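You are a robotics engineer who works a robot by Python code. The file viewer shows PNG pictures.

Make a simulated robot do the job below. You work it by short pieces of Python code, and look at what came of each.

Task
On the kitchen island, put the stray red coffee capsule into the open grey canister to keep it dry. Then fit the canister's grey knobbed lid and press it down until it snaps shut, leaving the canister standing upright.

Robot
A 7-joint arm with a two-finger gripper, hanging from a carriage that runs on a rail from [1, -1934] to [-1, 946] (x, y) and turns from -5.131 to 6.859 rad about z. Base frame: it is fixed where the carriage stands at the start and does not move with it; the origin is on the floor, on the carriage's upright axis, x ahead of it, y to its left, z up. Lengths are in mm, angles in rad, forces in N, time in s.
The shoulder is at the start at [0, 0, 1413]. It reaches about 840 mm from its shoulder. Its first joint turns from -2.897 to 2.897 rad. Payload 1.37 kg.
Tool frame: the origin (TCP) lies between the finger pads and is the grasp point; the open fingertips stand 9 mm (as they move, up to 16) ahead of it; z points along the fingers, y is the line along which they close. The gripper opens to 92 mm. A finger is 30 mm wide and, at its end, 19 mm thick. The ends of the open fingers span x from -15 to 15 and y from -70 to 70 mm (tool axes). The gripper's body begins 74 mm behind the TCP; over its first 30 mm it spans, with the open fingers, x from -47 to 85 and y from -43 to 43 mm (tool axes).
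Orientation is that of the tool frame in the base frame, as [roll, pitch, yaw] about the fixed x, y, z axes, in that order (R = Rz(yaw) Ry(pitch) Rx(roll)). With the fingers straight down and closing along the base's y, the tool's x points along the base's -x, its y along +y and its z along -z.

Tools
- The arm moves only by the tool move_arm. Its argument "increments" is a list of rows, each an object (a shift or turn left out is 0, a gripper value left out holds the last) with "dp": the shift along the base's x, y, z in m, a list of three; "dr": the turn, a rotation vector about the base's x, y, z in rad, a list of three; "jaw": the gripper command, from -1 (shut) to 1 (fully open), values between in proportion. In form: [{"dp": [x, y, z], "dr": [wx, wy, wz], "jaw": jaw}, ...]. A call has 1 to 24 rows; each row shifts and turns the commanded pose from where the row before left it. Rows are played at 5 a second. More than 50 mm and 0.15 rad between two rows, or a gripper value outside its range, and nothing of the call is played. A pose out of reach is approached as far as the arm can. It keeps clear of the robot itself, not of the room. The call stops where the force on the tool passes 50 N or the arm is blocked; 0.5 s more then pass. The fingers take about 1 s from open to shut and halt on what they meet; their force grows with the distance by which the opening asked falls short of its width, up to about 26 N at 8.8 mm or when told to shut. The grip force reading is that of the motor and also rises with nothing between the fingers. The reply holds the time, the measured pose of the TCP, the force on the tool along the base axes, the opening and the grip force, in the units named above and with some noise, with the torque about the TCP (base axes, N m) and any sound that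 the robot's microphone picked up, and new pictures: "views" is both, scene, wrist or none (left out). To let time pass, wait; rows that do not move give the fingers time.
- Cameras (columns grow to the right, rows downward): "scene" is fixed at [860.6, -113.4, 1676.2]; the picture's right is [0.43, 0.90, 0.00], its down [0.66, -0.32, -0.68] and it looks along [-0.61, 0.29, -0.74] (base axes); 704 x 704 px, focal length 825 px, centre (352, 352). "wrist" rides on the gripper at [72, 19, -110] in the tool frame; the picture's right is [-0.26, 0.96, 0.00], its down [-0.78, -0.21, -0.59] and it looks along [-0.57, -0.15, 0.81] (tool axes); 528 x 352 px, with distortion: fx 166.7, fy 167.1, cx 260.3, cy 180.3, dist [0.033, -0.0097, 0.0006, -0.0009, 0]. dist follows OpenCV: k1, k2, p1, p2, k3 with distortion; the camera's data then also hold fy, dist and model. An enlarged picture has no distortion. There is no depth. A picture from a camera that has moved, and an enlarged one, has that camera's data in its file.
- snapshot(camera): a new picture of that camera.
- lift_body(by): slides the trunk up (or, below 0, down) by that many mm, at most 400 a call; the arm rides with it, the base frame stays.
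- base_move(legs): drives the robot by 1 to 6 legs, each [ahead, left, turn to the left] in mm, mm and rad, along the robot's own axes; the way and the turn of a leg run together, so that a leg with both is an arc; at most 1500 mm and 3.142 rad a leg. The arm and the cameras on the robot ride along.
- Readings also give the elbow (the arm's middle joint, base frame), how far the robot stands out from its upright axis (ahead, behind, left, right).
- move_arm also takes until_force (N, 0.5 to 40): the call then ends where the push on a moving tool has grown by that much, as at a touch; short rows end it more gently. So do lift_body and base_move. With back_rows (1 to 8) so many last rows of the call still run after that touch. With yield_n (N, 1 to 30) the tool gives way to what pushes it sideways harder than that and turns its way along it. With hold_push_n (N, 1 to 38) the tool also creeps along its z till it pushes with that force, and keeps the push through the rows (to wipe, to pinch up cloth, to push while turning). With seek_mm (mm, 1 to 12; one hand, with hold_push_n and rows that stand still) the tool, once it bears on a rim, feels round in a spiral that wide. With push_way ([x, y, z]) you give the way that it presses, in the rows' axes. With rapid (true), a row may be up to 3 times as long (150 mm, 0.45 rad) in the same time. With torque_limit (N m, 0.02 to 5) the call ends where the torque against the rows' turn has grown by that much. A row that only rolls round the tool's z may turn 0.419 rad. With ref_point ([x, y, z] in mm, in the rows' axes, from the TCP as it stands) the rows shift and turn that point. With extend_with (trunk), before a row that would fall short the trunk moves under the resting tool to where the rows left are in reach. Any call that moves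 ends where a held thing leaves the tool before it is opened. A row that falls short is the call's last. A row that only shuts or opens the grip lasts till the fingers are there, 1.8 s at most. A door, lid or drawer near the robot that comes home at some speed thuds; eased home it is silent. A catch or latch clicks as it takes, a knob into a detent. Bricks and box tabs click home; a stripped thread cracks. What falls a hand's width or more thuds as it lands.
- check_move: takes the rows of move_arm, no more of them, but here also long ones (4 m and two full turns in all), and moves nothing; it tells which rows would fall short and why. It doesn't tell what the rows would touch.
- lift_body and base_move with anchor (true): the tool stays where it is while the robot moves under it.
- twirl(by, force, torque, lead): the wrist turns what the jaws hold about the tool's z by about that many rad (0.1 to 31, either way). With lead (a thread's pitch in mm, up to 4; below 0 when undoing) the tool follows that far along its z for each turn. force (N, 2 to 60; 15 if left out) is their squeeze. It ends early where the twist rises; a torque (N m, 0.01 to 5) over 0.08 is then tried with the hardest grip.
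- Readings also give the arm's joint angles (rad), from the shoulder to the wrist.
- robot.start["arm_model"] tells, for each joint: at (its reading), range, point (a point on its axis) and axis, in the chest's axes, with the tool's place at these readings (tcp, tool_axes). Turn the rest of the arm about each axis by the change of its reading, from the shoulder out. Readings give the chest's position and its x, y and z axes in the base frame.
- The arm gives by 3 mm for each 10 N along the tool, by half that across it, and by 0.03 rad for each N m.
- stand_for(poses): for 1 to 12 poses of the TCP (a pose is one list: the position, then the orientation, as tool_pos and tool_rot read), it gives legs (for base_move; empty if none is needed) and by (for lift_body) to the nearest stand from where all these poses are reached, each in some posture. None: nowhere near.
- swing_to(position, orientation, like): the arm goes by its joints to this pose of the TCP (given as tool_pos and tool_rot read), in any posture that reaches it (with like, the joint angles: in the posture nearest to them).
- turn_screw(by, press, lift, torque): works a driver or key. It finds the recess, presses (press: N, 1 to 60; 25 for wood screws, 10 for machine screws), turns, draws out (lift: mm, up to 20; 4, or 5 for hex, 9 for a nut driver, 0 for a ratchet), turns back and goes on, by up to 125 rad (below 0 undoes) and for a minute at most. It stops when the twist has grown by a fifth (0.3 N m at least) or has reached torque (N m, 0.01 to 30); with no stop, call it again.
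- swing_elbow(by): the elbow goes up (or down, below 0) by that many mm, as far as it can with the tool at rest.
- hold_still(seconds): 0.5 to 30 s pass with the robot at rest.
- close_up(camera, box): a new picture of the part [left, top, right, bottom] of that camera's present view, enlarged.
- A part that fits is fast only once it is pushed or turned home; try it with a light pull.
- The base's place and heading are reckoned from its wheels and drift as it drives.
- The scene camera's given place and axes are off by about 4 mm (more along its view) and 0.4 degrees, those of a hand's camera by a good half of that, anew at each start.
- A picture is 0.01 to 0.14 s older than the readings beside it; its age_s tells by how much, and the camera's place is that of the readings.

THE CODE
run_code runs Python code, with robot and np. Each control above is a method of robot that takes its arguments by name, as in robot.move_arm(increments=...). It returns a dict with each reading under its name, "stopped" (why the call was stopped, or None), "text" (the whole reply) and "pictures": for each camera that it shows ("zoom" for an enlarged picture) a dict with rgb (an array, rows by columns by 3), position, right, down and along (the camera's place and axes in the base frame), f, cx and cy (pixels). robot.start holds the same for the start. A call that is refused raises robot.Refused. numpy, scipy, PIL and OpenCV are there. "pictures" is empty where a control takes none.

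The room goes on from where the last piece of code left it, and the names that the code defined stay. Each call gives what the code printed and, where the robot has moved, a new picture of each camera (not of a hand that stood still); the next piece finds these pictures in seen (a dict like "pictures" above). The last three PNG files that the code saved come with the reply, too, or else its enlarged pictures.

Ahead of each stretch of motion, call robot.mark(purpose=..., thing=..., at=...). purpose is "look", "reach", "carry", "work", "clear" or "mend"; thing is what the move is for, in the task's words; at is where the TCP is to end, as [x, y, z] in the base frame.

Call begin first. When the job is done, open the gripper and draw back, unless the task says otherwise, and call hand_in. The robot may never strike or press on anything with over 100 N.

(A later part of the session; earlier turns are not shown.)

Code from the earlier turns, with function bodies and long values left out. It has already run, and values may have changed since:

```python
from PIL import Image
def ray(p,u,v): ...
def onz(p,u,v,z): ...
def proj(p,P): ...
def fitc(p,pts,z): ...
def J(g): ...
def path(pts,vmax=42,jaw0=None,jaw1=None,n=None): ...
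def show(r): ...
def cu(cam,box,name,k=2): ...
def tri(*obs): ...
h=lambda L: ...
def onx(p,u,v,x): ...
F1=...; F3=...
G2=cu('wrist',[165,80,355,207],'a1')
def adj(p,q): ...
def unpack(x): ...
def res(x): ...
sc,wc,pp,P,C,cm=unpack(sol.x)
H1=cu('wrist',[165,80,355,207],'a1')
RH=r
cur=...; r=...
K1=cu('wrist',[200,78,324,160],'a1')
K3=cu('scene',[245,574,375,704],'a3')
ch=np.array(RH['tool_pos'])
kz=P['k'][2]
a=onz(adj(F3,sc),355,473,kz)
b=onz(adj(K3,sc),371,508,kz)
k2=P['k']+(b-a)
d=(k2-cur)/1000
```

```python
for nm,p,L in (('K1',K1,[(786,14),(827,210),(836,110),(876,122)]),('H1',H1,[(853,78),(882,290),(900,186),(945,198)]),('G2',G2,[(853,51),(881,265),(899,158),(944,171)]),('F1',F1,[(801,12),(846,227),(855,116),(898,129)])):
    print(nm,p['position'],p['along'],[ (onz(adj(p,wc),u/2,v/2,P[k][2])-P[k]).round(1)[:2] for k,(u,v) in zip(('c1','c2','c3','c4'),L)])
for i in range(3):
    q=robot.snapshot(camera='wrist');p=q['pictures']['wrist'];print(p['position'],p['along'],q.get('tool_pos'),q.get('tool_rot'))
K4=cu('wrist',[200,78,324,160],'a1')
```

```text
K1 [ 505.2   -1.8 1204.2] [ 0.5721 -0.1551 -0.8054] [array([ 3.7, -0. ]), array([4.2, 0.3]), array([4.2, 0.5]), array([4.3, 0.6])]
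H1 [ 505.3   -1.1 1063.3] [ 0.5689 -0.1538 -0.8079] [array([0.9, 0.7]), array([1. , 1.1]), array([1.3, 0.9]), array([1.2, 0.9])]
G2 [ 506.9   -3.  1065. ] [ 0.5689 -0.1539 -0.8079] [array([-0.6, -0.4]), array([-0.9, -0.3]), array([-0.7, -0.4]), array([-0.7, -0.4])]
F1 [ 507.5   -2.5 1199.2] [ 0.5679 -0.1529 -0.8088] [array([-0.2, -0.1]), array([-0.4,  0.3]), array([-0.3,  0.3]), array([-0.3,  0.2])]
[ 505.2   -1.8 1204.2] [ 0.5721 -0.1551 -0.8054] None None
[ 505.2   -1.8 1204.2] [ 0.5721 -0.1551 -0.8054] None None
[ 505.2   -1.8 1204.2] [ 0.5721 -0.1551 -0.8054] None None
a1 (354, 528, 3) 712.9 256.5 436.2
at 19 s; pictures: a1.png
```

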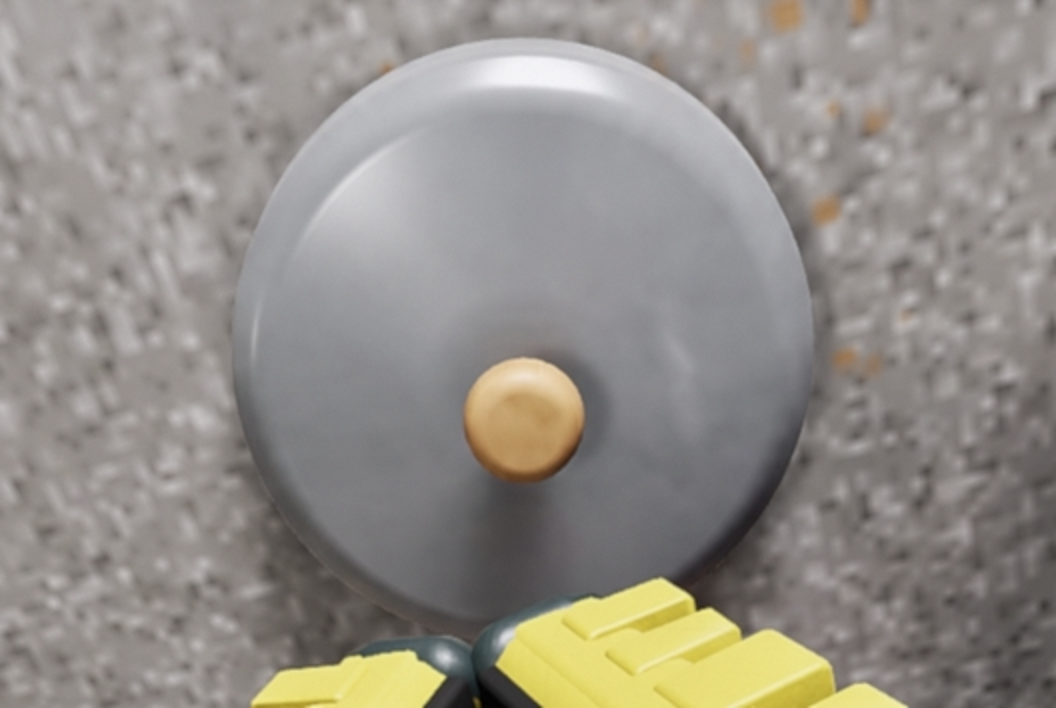

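```python
robot.mark(purpose='mend',thing="canister's grey knobbed lid",at=[583.3,-21.5,950])
dd=np.array([583.3-577.6,-21.5+20.7,-15])/1000
rows=[{'dp':list(dd*w),'jaw':J(36)} for w in (0.25,0.4,0.35)]
r=robot.move_arm(increments=rows);cur=show(r)
r=robot.lift_body(by=float(958-cur[2]));cur=show(r)
L1=cu('wrist',[165,80,355,207],'a1');print(L1['position'])
L3=cu('scene',[245,574,375,704],'a3')
```

```text
clock: 20.3
tool_pos: [580.7, -21.9, 1076.9]
tool_rot: [3.141, 0.003, 3.141]
contact_force: [0.0, -1.4, -1.4]
torque: [-0.02, 0.01, 0.01]
finger_gap: 36.8
finger_force: 2.3
joint angles: [-0.066, 0.977, 0.173, 0.567, 0.0, -1.716, 0.066]
elbow: [284.4, 17.4, 1293.4]
joints allow a turn about the tool's z of: [2.793, -2.967]
trunk travel left (down, up): [-611.0, 49.0]
robot x, y, heading: [0.3, -0.7, 0.004]
stands out: [629.0, 94.0, 125.0, 106.0]
chest position: [0.7, -0.2, 1411.6]
chest axes: [[1.0, 0.0, 0.0], [0.0, 1.0, 0.0], [0.0, 0.0, 1.0]]
clock: 22.5
tool_pos: [582.7, -22.0, 960.5]
tool_rot: [3.141, 0.005, 3.141]
contact_force: [-0.8, 0.9, 1.3]
torque: [-0.06, -0.03, 0.02]
finger_gap: 36.8
finger_force: 2.0
joint angles: [-0.068, 0.974, 0.168, 0.578, 0.0, -1.717, 0.068]
elbow: [283.6, 20.7, 1174.5]
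trunk travel left (down, up): [-492.0, 168.0]
robot x, y, heading: [0.3, -0.7, 0.004]
stands out: [629.0, 94.0, 125.0, 106.0]
chest position: [-0.7, -1.0, 1295.1]
chest axes: [[1.0, 0.0, 0.0], [0.0, 1.0, 0.0], [0.0, 0.0, 1.0]]
a1 (354, 528, 3) 468.0 264.2 278.8
[ 509.3   -1.7 1069.2]
a3 (704, 704, 3) 4467.2 579.4 -1202.2
at 22 s; pictures: scene, wrist, a1.png, a3.png
```

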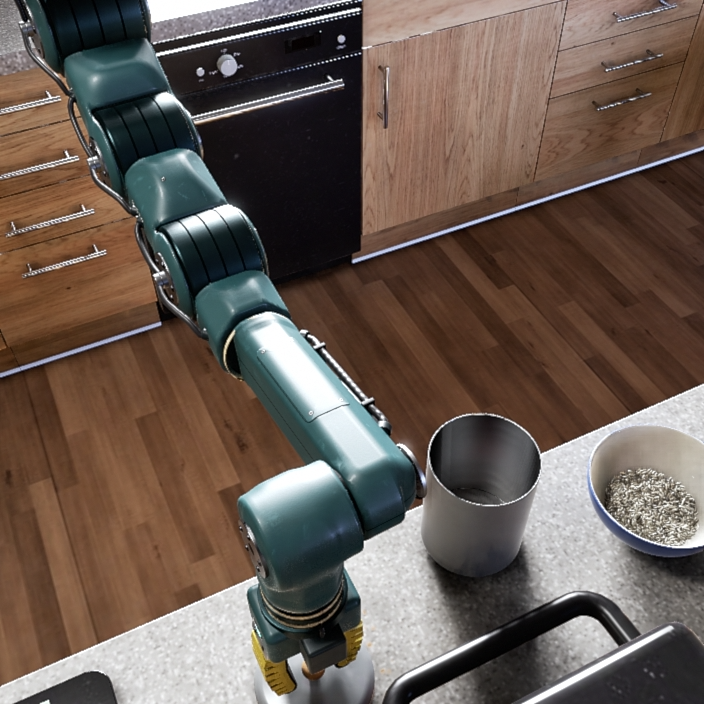

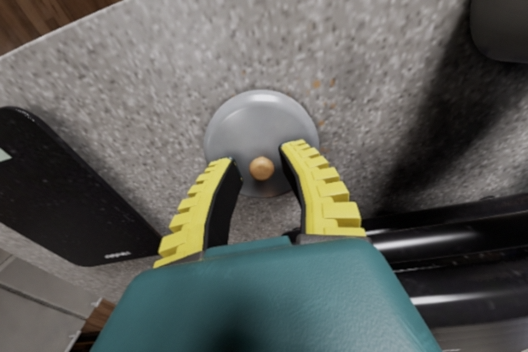

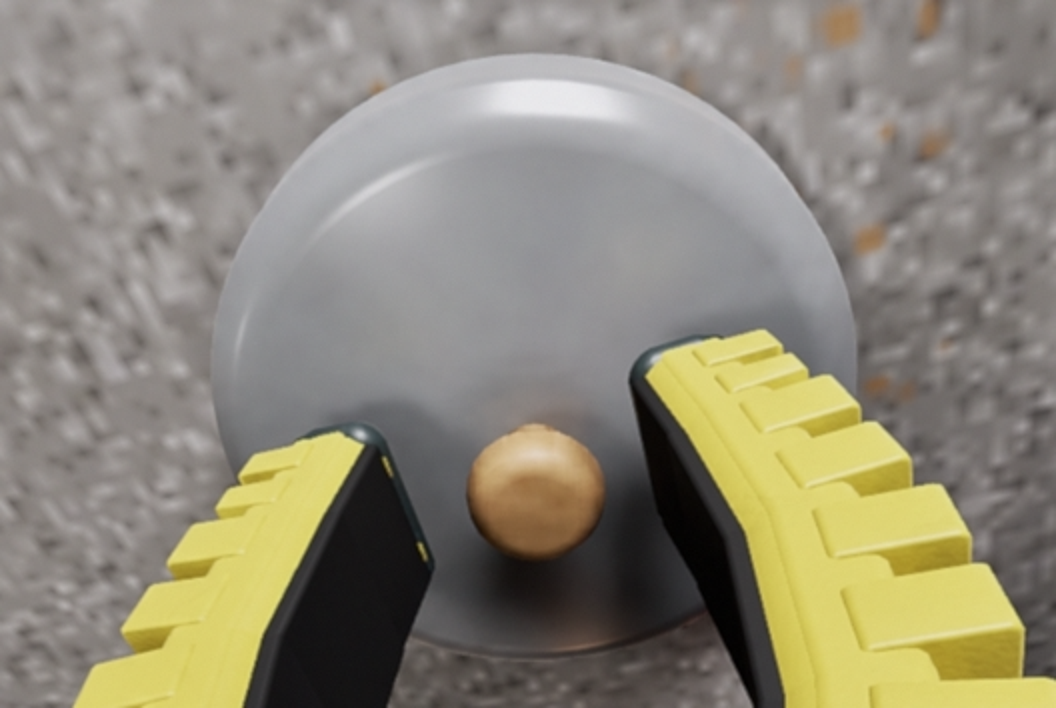

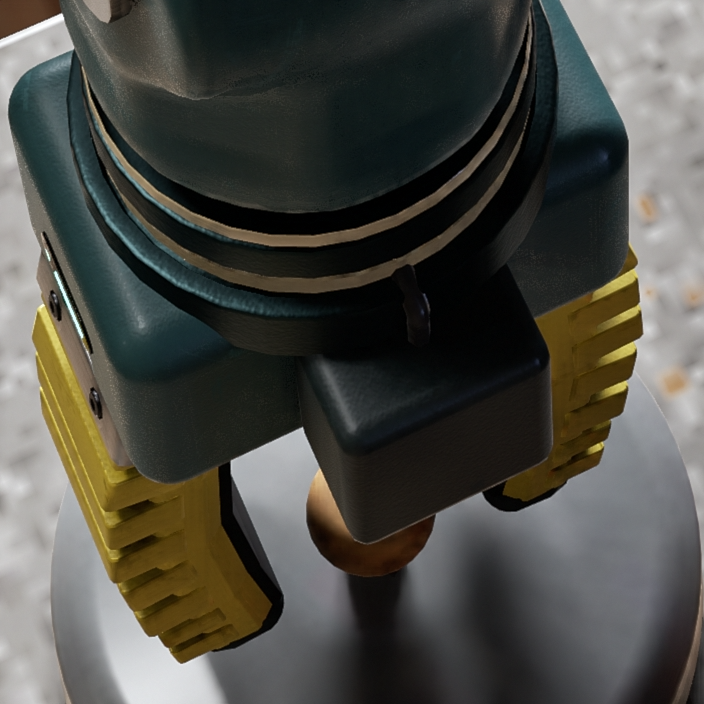

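```python
La=adj(L1,wc)
e=np.mean([(onz(La,u/2,v/2,P[k][2])-P[k]) for k,(u,v) in zip(('c1','c2','c3','c4'),[(841,24),(869,239),(888,132),(932,145)])],0)
print('err',e,'knob',onz(La,536/2,494/2,kz))
rows=[{'dp':[0.0015,-0.0003,-0.004],'jaw':J(32)}]+[{'dp':[0,0,-0.002]}]*6
print(robot.check_move(increments=rows)['text'])
robot.mark(purpose='mend',thing="canister's grey knobbed lid",at=[583.3,-21.5,949])
r=robot.move_arm(increments=rows,until_force=3);cur=show(r)
M1=cu('wrist',[165,80,355,207],'a1');print(M1['position'])
M3=cu('scene',[245,574,375,704],'a3')
```

```text
err [-0.7614  0.5176  0.    ] knob [581.882  -20.4469 949.4789]
every row is in reach
clock: 23.9
tool_pos: [584.3, -20.6, 951.4]
tool_rot: [3.141, 0.003, 3.141]
contact_force: [0.3, 0.0, -0.2]
torque: [0.0, -0.02, 0.0]
finger_gap: 33.1
finger_force: 3.0
joint angles: [-0.068, 0.997, 0.141, 0.55, 0.0, -1.684, 0.068]
elbow: [285.1, 18.1, 1176.4]
joints allow a turn about the tool's z of: [2.793, -2.967]
trunk travel left (down, up): [-493.0, 167.0]
robot x, y, heading: [0.3, -0.7, 0.004]
stands out: [631.0, 94.0, 125.0, 106.0]
chest position: [-0.7, -1.0, 1295.0]
chest axes: [[1.0, -0.0001, 0.0], [0.0001, 1.0, 0.0], [0.0, 0.0, 1.0]]
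stopped in row 5: the force on the tool changed by as much as was asked; the commanded pose now lies on the row's line, as far along as the tool got
a1 (354, 528, 3) 468.0 264.2 278.8
[ 513.2   -0.8 1062.4]
a3 (704, 704, 3) 4467.2 579.4 -1202.2
at 24 s; pictures: scene, wrist, a1.png, a3.png
```

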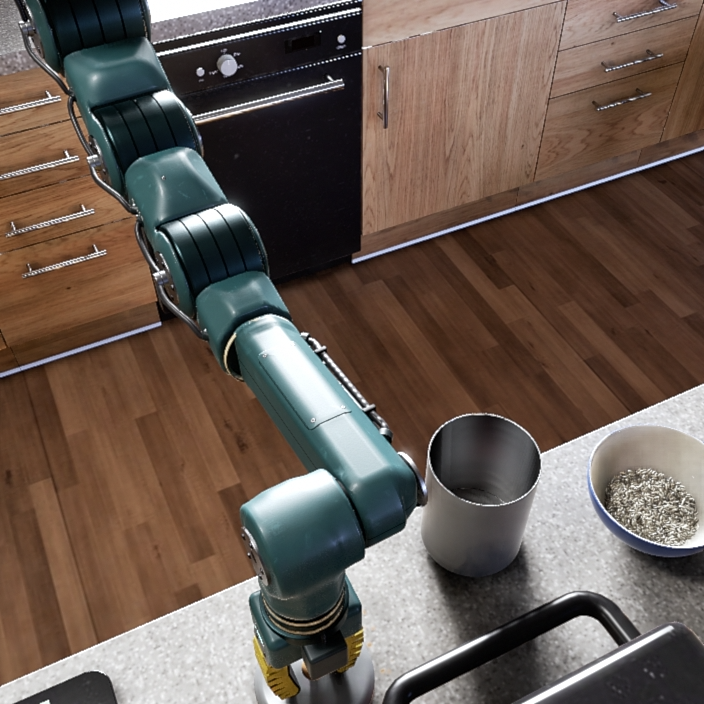

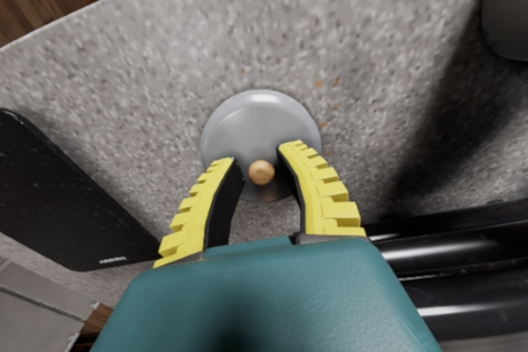

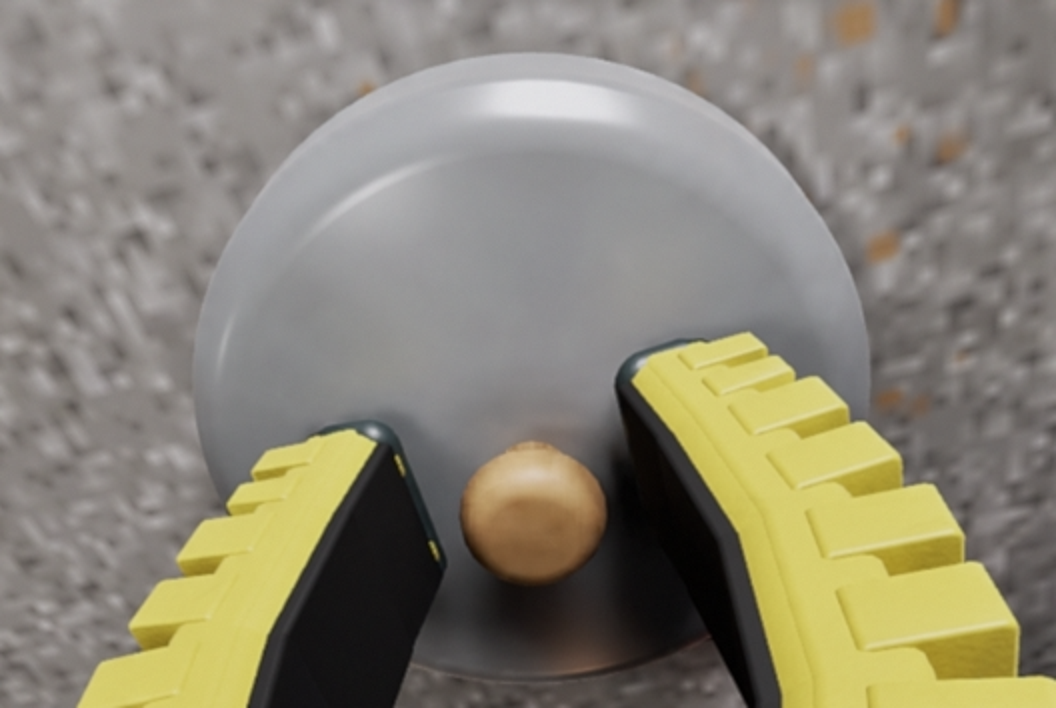

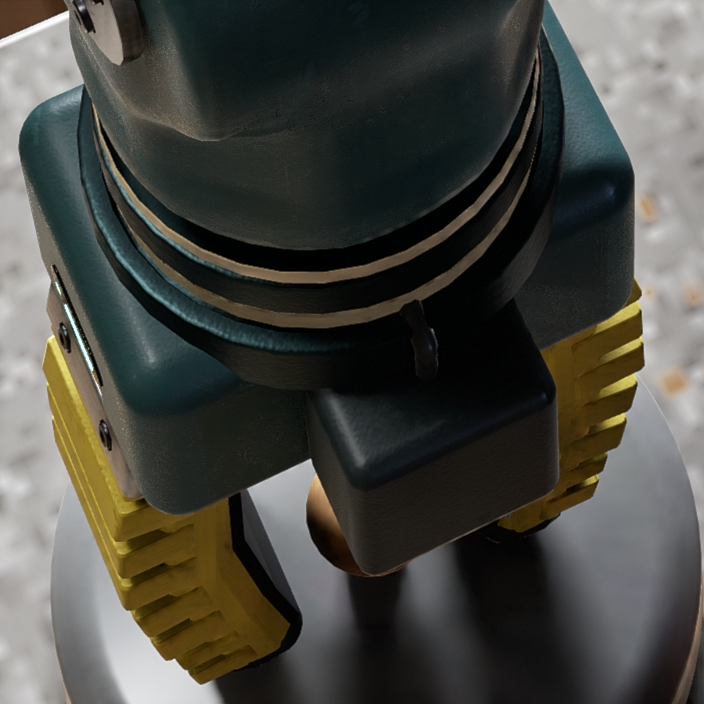

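```python
robot.mark(purpose='mend',thing="canister's grey knobbed lid",at=[584,-21.5,963])
r=robot.move_arm(increments=[{'dp':[0.0007,0,-0.001],'jaw':J(13)},{'jaw':J(13)},{},{}]);cur=show(r)
N1=cu('wrist',[165,80,355,207],'a1');print(N1['position']);RN=r
r=robot.move_arm(increments=[{'dp':[0,0,0.002]},{'dp':[0,0,0.004]},{'dp':[0,0,0.004]},{'dp':[0,0,0.002]},{},{},{}]);cur=show(r)
O1=cu('wrist',[165,80,355,207],'a2');print(O1['position'])
O3=cu('scene',[245,574,385,704],'a3')
```

```text
clock: 24.6
tool_pos: [584.5, -21.2, 951.0]
tool_rot: [3.141, 0.003, 3.141]
contact_force: [-0.1, 0.3, -0.2]
mean force: [-0.21, 0.72, 0.48]
torque: [-0.01, 0.0, -0.01]
finger_gap: 15.9
finger_force: 6.9
joint angles: [-0.066, 1.014, 0.127, 0.532, 0.0, -1.674, 0.066]
elbow: [287.0, 18.6, 1176.6]
joints allow a turn about the tool's z of: [2.793, -2.967]
trunk travel left (down, up): [-493.0, 167.0]
robot x, y, heading: [0.3, -0.7, 0.004]
stands out: [632.0, 94.0, 125.0, 106.0]
chest position: [-0.7, -1.0, 1295.0]
chest axes: [[1.0, 0.0, 0.0], [0.0, 1.0, 0.0], [0.0, 0.0, 1.0]]
stopped in row 3: the held thing left the tool; the commanded pose is now the measured one
a1 (354, 528, 3) 468.0 264.2 278.8
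[ 514.1   -1.7 1061.6]
clock: 26.1
tool_pos: [584.4, -21.3, 962.6]
tool_rot: [3.141, 0.003, 3.141]
contact_force: [-0.6, 0.3, 0.5]
mean force: [-0.16, -0.18, -0.63]
torque: [-0.01, -0.01, 0.0]
finger_gap: 15.9
finger_force: 6.6
joint angles: [-0.066, 1.004, 0.154, 0.552, 0.0, -1.707, 0.066]
elbow: [288.7, 19.4, 1178.2]
joints allow a turn about the tool's z of: [2.793, -2.967]
trunk travel left (down, up): [-493.0, 167.0]
robot x, y, heading: [0.3, -0.7, 0.004]
stands out: [631.0, 94.0, 125.0, 106.0]
chest position: [-0.7, -1.0, 1295.1]
chest axes: [[1.0, 0.0, 0.0], [0.0, 1.0, 0.0], [0.0, 0.0, 1.0]]
a2 (354, 528, 3) 468.0 264.2 278.8
[ 512.9   -2.5 1072.4]
a3 (704, 704, 3) 4148.1 538.1 -1066.1
at 26 s; pictures: scene, wrist, a1.png, a2.png, a3.png
```

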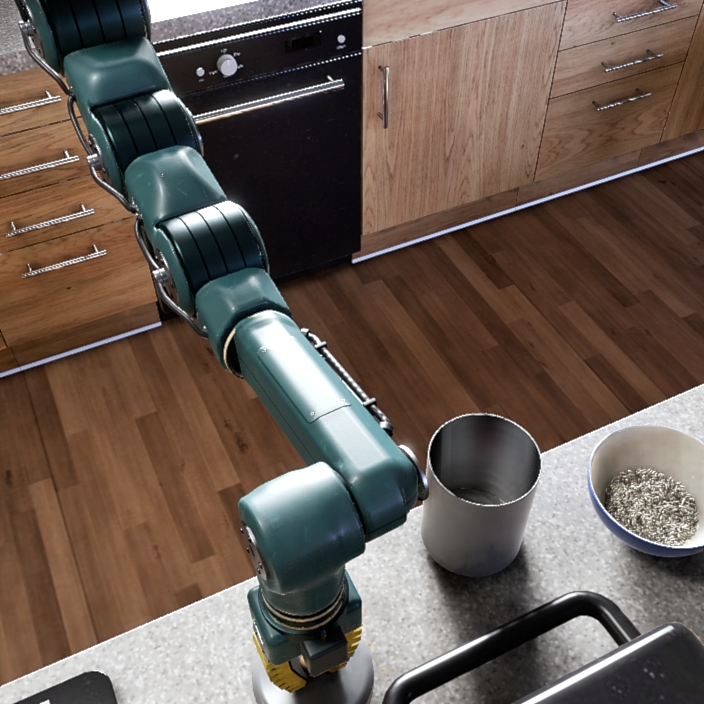

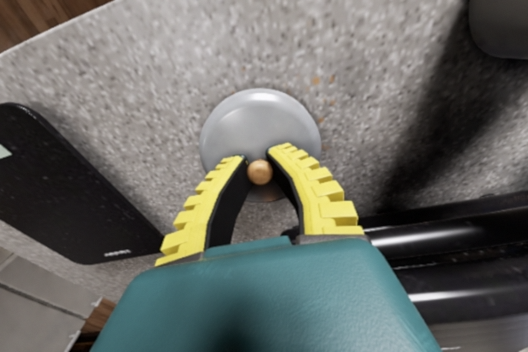

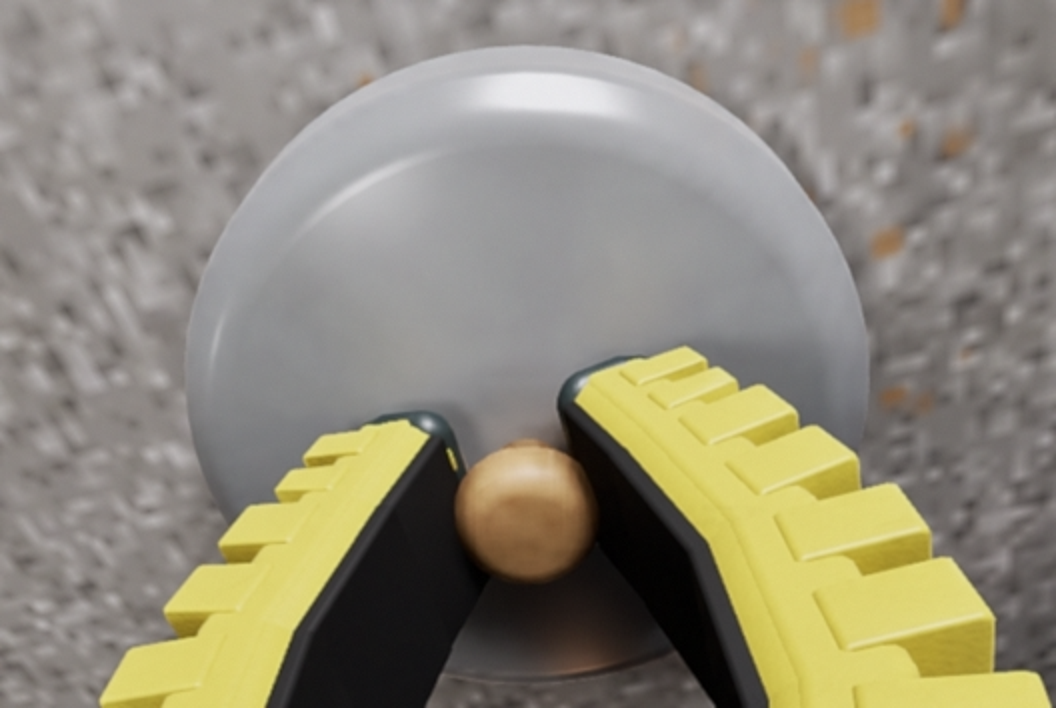

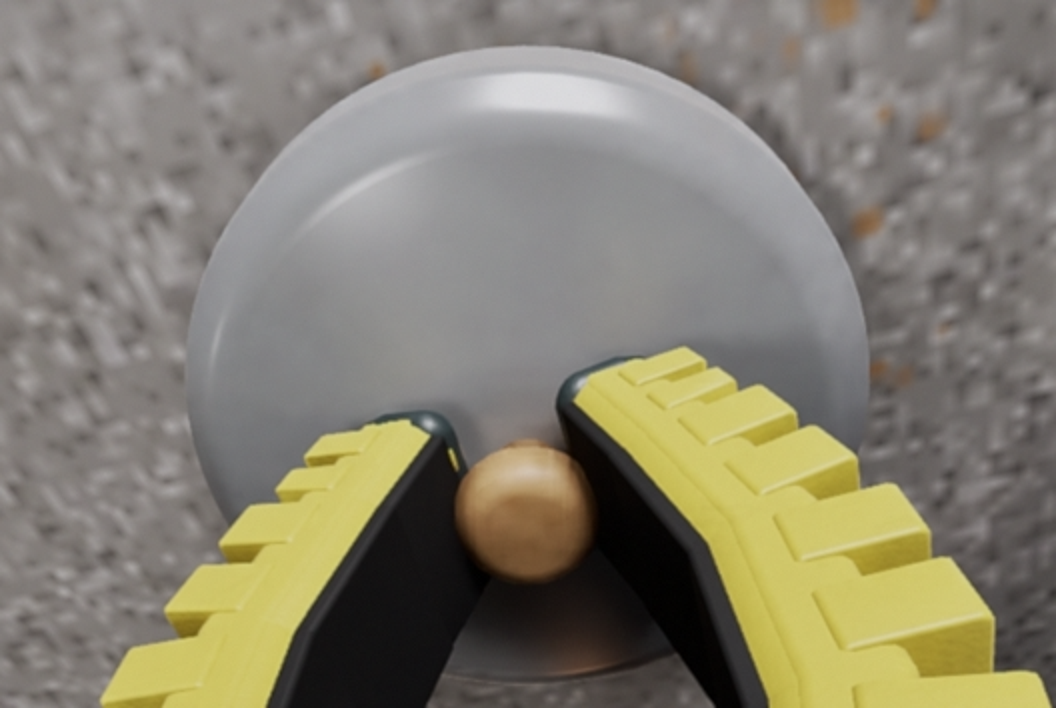

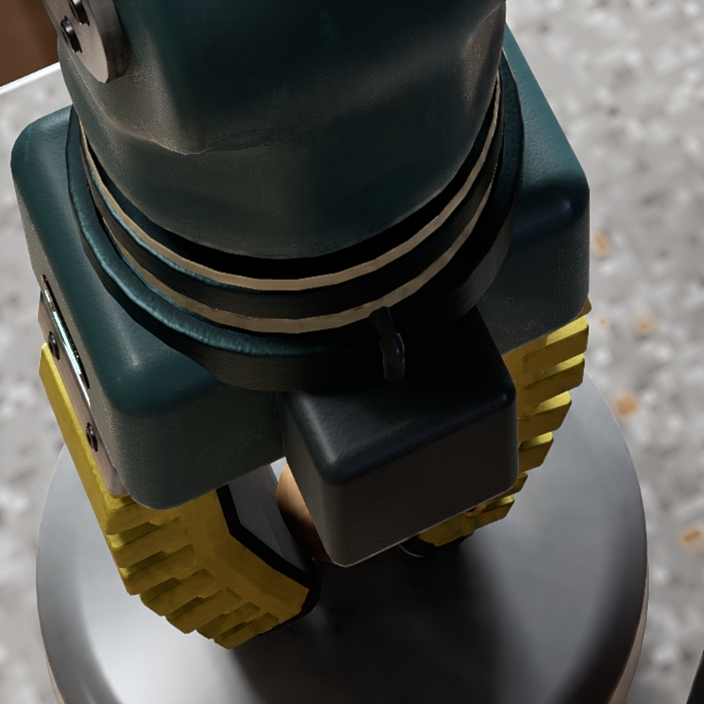

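```python
rows=path([cur,(575,-15,1025),(545,50,1100),(520,140,1108),(511,192.5,1096)],vmax=24)
c=robot.check_move(increments=rows)['text'];print(len(rows),c)
if c.startswith('every row'):
    robot.mark(purpose='carry',thing="canister's grey knobbed lid",at=[511,192.5,1096])
    r=robot.move_arm(increments=rows,views='both');cur=show(r);RI=r
    I1=cu('wrist',[150,65,370,212],'a1');print(I1['position'])
    I3=cu('scene',[410,380,580,550],'a3')
```

```text
16 every row is in reach
clock: 29.8
tool_pos: [510.9, 192.2, 1096.5]
tool_rot: [3.141, 0.003, 3.141]
contact_force: [0.7, 1.2, -1.0]
torque: [0.0, -0.01, 0.0]
finger_gap: 15.9
finger_force: 6.5
joint angles: [-0.471, 0.785, 0.874, 0.33, -0.002, -1.988, 0.471]
elbow: [237.7, 121.6, 1234.4]
joints allow a turn about the tool's z of: [2.443, -3.491]
trunk travel left (down, up): [-493.0, 167.0]
robot x, y, heading: [0.3, -0.7, 0.004]
stands out: [558.0, 94.0, 294.0, 106.0]
chest position: [-0.7, -1.0, 1295.1]
chest axes: [[1.0, 0.0, -0.0001], [0.0, 1.0, 0.0], [0.0001, 0.0, 1.0]]
a1 (354, 528, 3) 405.4 264.1 276.7
[ 439.7  211.8 1207.7]
a3 (704, 704, 3) 3416.1 -240.2 -116.0
at 30 s; pictures: scene, wrist, a1.png, a3.png
```

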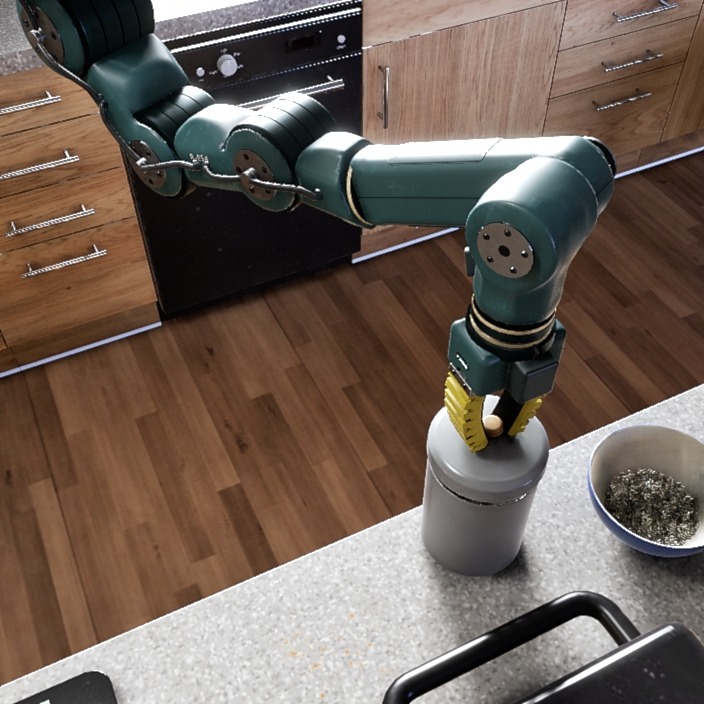

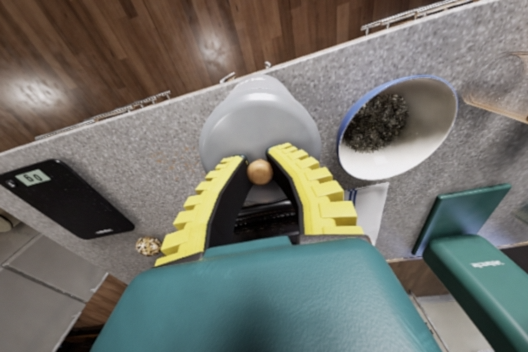

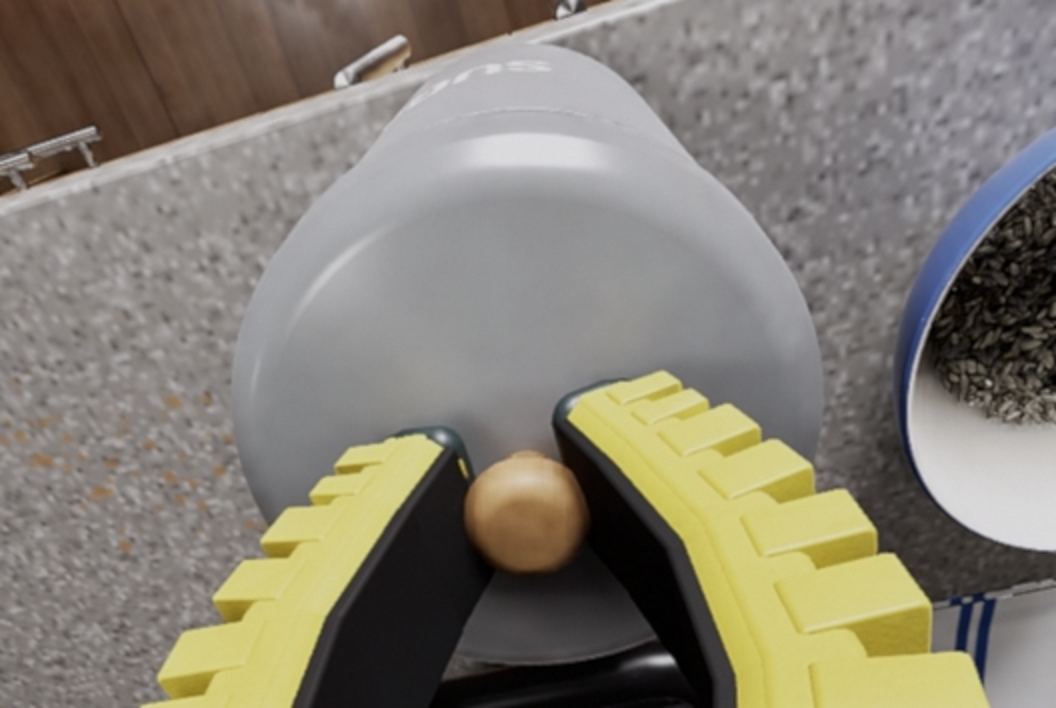

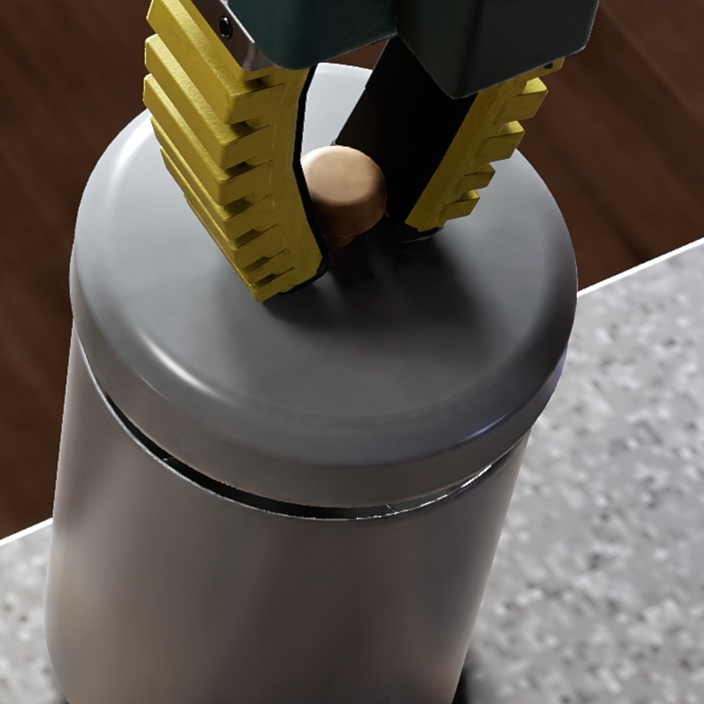

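```python
I3a=adj(I3,sc);I1a=adj(I1,wc)
print('knob',tri((I3a,343,190),(I1a,527/2,513/2)))
I4=cu('scene',[420,420,556,530],'a3')
I5=cu('wrist',[216,68,304,127],'a1')
im=I5['rgb'].astype(float);im=np.clip((im-110)*3,0,255).astype(np.uint8);Image.fromarray(im).resize((1056,708),Image.BICUBIC).save('a2.png')
le=[(105,393),(130,423),(165,450),(220,481),(280,501),(335,507),(390,503),(450,487),(495,462),(530,430),(78,335)]
for z in (1052,1054,1056,1058): print(z,fitc(I3a,le,z))
print(fitc(I3a,[(100,395),(130,437),(170,470),(230,502),(330,521),(400,514),(460,493),(505,457)],1044.5))
```

```text
knob (array([ 511.6,  192.4, 1093.1]), [0.55, 0.55])
a3 (704, 704, 3) 4270.1 -352.0 -284.7
a1 (354, 528, 3) 1004.5 265.4 670.0
1052 (array([509.6, 193. ,  55.6]), np.float64(0.32))
1054 (array([510.7, 192.1,  55.4]), np.float64(0.32))
1056 (array([511.8, 191.1,  55.3]), np.float64(0.32))
1058 (array([512.9, 190.1,  55.1]), np.float64(0.32))
(array([510.3, 192.1,  53.4]), np.float64(0.27))
at 30 s; pictures: a3.png, a1.png, a2.png
```

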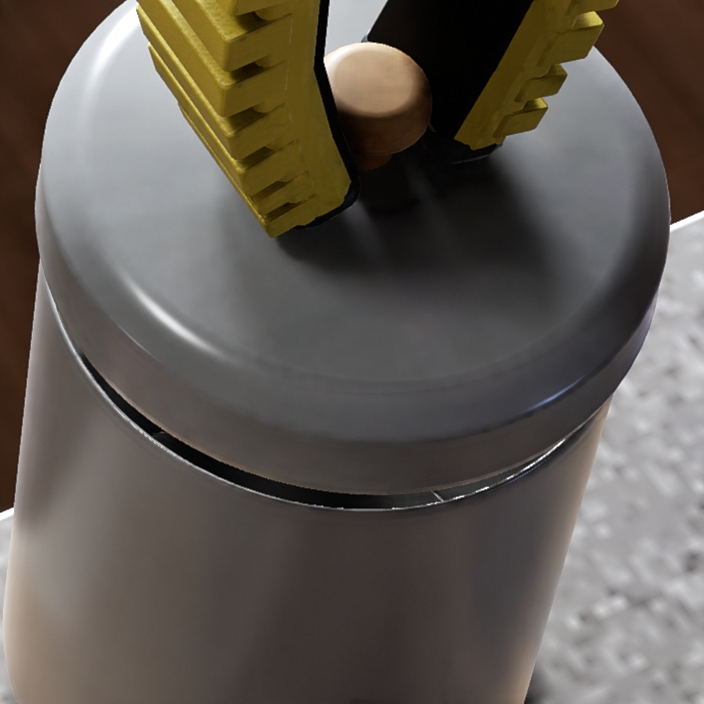

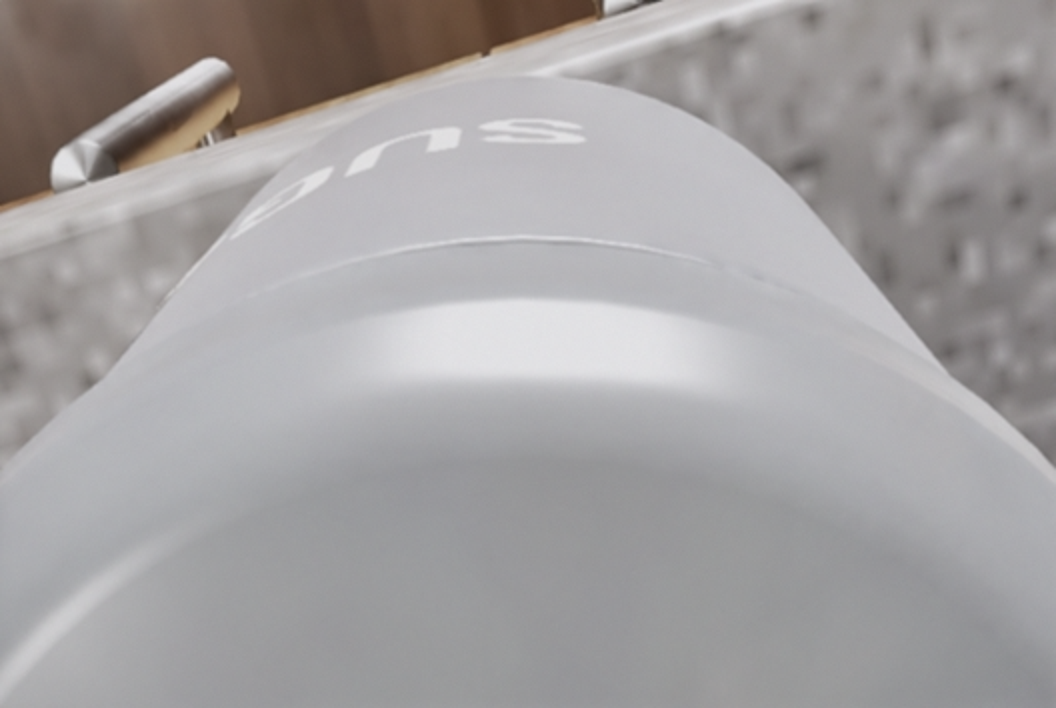

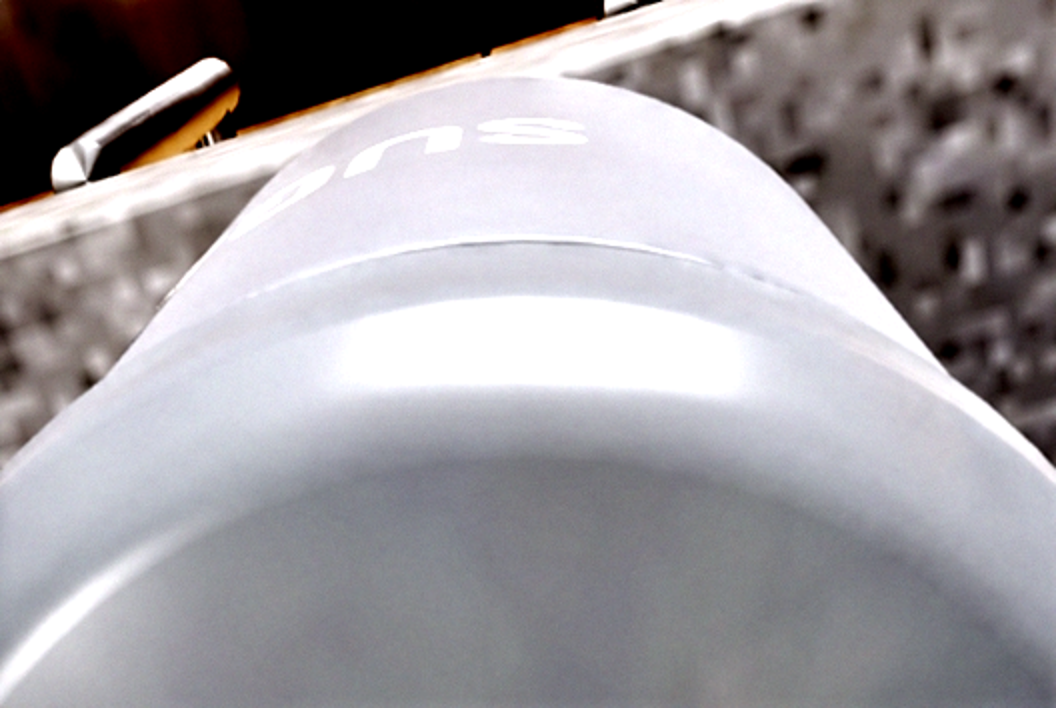

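```python
robot.mark(purpose='carry',thing="canister's grey knobbed lid",at=[510,192.7,1074])
rows=[{'dp':[-0.001,0.0004,-0.004]},{'dp':[0,0,-0.004]}]+[{'dp':[0,0,-0.0025]}]*10
r=robot.move_arm(increments=rows,until_force=6,views='both');cur=show(r)
J1=cu('wrist',[150,65,370,212],'a1');print(J1['position'])
J3=cu('scene',[410,380,580,550],'a3')
```

```text
clock: 32.6
tool_pos: [511.1, 193.8, 1070.5]
tool_rot: [3.141, 0.003, 3.141]
contact_force: [-0.3, -0.3, -0.2]
torque: [-0.04, 0.0, -0.04]
finger_gap: 15.9
finger_force: 6.5
joint angles: [-0.473, 0.731, 0.874, 0.347, 0.0, -1.951, 0.471]
elbow: [228.5, 119.4, 1219.2]
joints allow a turn about the tool's z of: [2.443, -3.491]
trunk travel left (down, up): [-493.0, 167.0]
robot x, y, heading: [0.3, -0.7, 0.004]
stands out: [557.0, 94.0, 294.0, 106.0]
chest position: [-0.7, -1.0, 1295.0]
chest axes: [[1.0, 0.0, 0.0], [0.0, 1.0, 0.0], [0.0, 0.0, 1.0]]
stopped in row 11: the force on the tool changed by as much as was asked; the commanded pose now lies on the row's line, as far along as the tool got
a1 (354, 528, 3) 405.4 264.1 276.7
[ 438.2  212.  1183.2]
a3 (704, 704, 3) 3416.1 -240.2 -116.0
at 33 s; pictures: scene, wrist, a1.png, a3.png
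```

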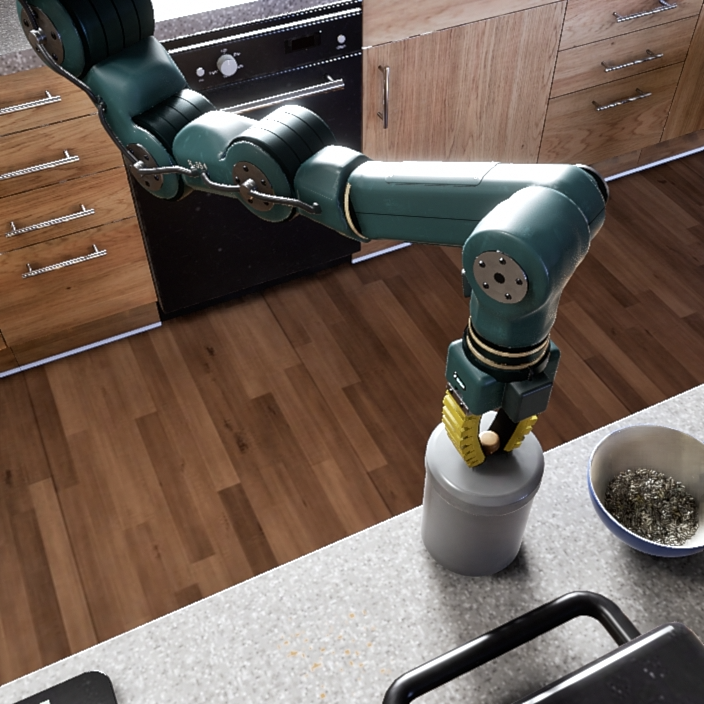

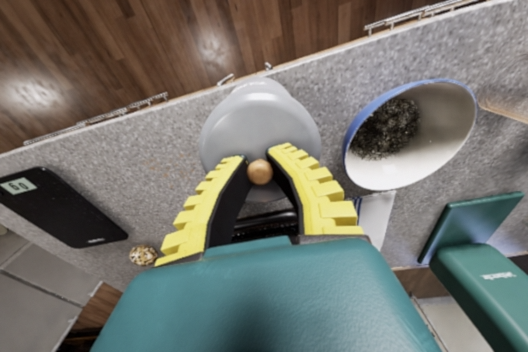

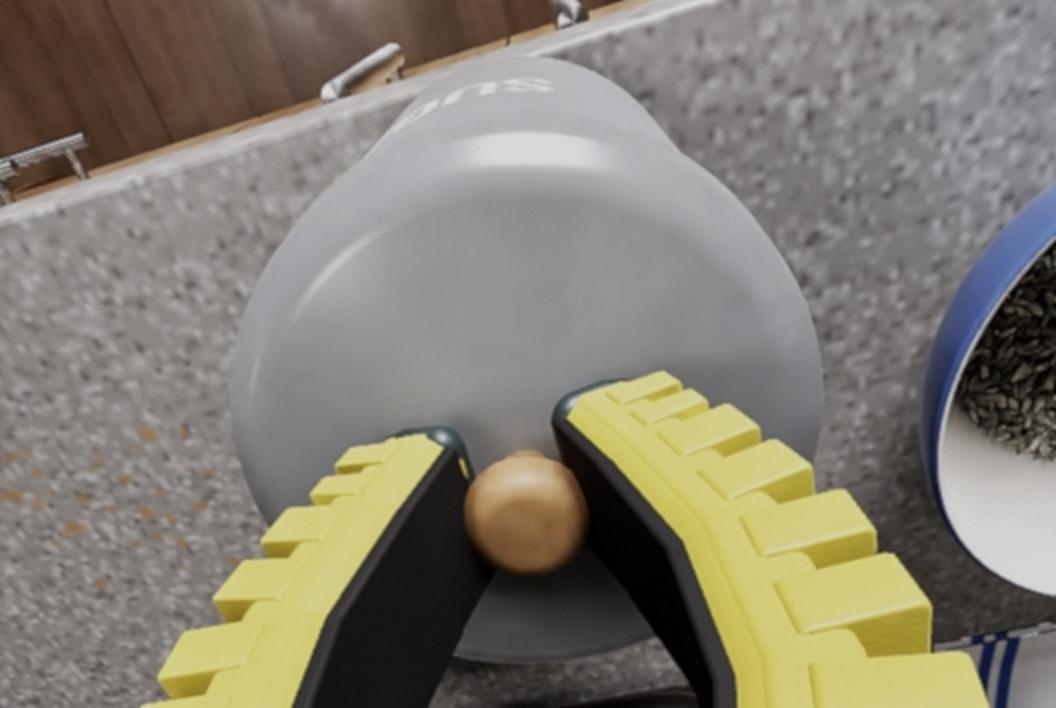

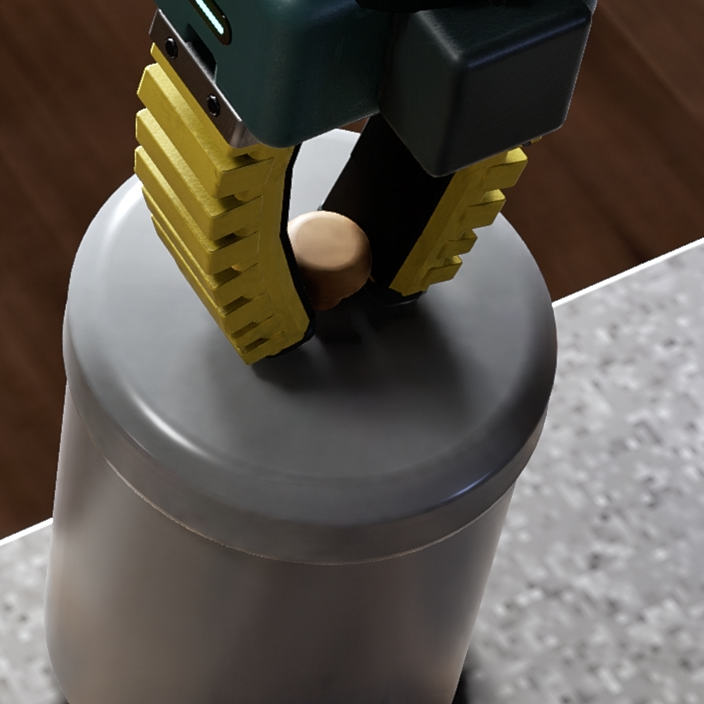

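```python
robot.mark(purpose='work',thing="canister's grey knobbed lid",at=[510,192.7,1067])
r=robot.move_arm(increments=[{}]*6,hold_push_n=28,views='both');cur=show(r)
Q1=cu('wrist',[150,65,370,212],'a1');print(Q1['position'])
Q3=cu('scene',[410,380,580,550],'a3')
```

```text
clock: 33.9
tool_pos: [511.9, 193.0, 1070.3]
tool_rot: [3.14, 0.013, 3.139]
contact_force: [-9.2, -3.9, 26.9]
mean force: [-5.75, -2.91, 17.59]
torque: [-0.04, 0.23, 0.0]
finger_gap: 17.6
finger_force: 9.5
joint angles: [-0.473, 0.721, 0.874, 0.356, -0.003, -1.943, 0.473]
elbow: [229.2, 118.4, 1217.9]
joints allow a turn about the tool's z of: [2.443, -3.491]
trunk travel left (down, up): [-493.0, 167.0]
robot x, y, heading: [0.3, -0.7, 0.004]
stands out: [558.0, 94.0, 294.0, 106.0]
chest position: [-0.3, -1.0, 1295.2]
chest axes: [[1.0, 0.0, 0.0005], [0.0, 1.0, 0.0001], [-0.0005, -0.0001, 1.0]]
heard: snap
a1 (354, 528, 3) 405.4 264.1 276.7
[ 441.   212.5 1179.6]
a3 (704, 704, 3) 3416.1 -240.2 -116.0
at 34 s; pictures: scene, wrist, a1.png, a3.png
```

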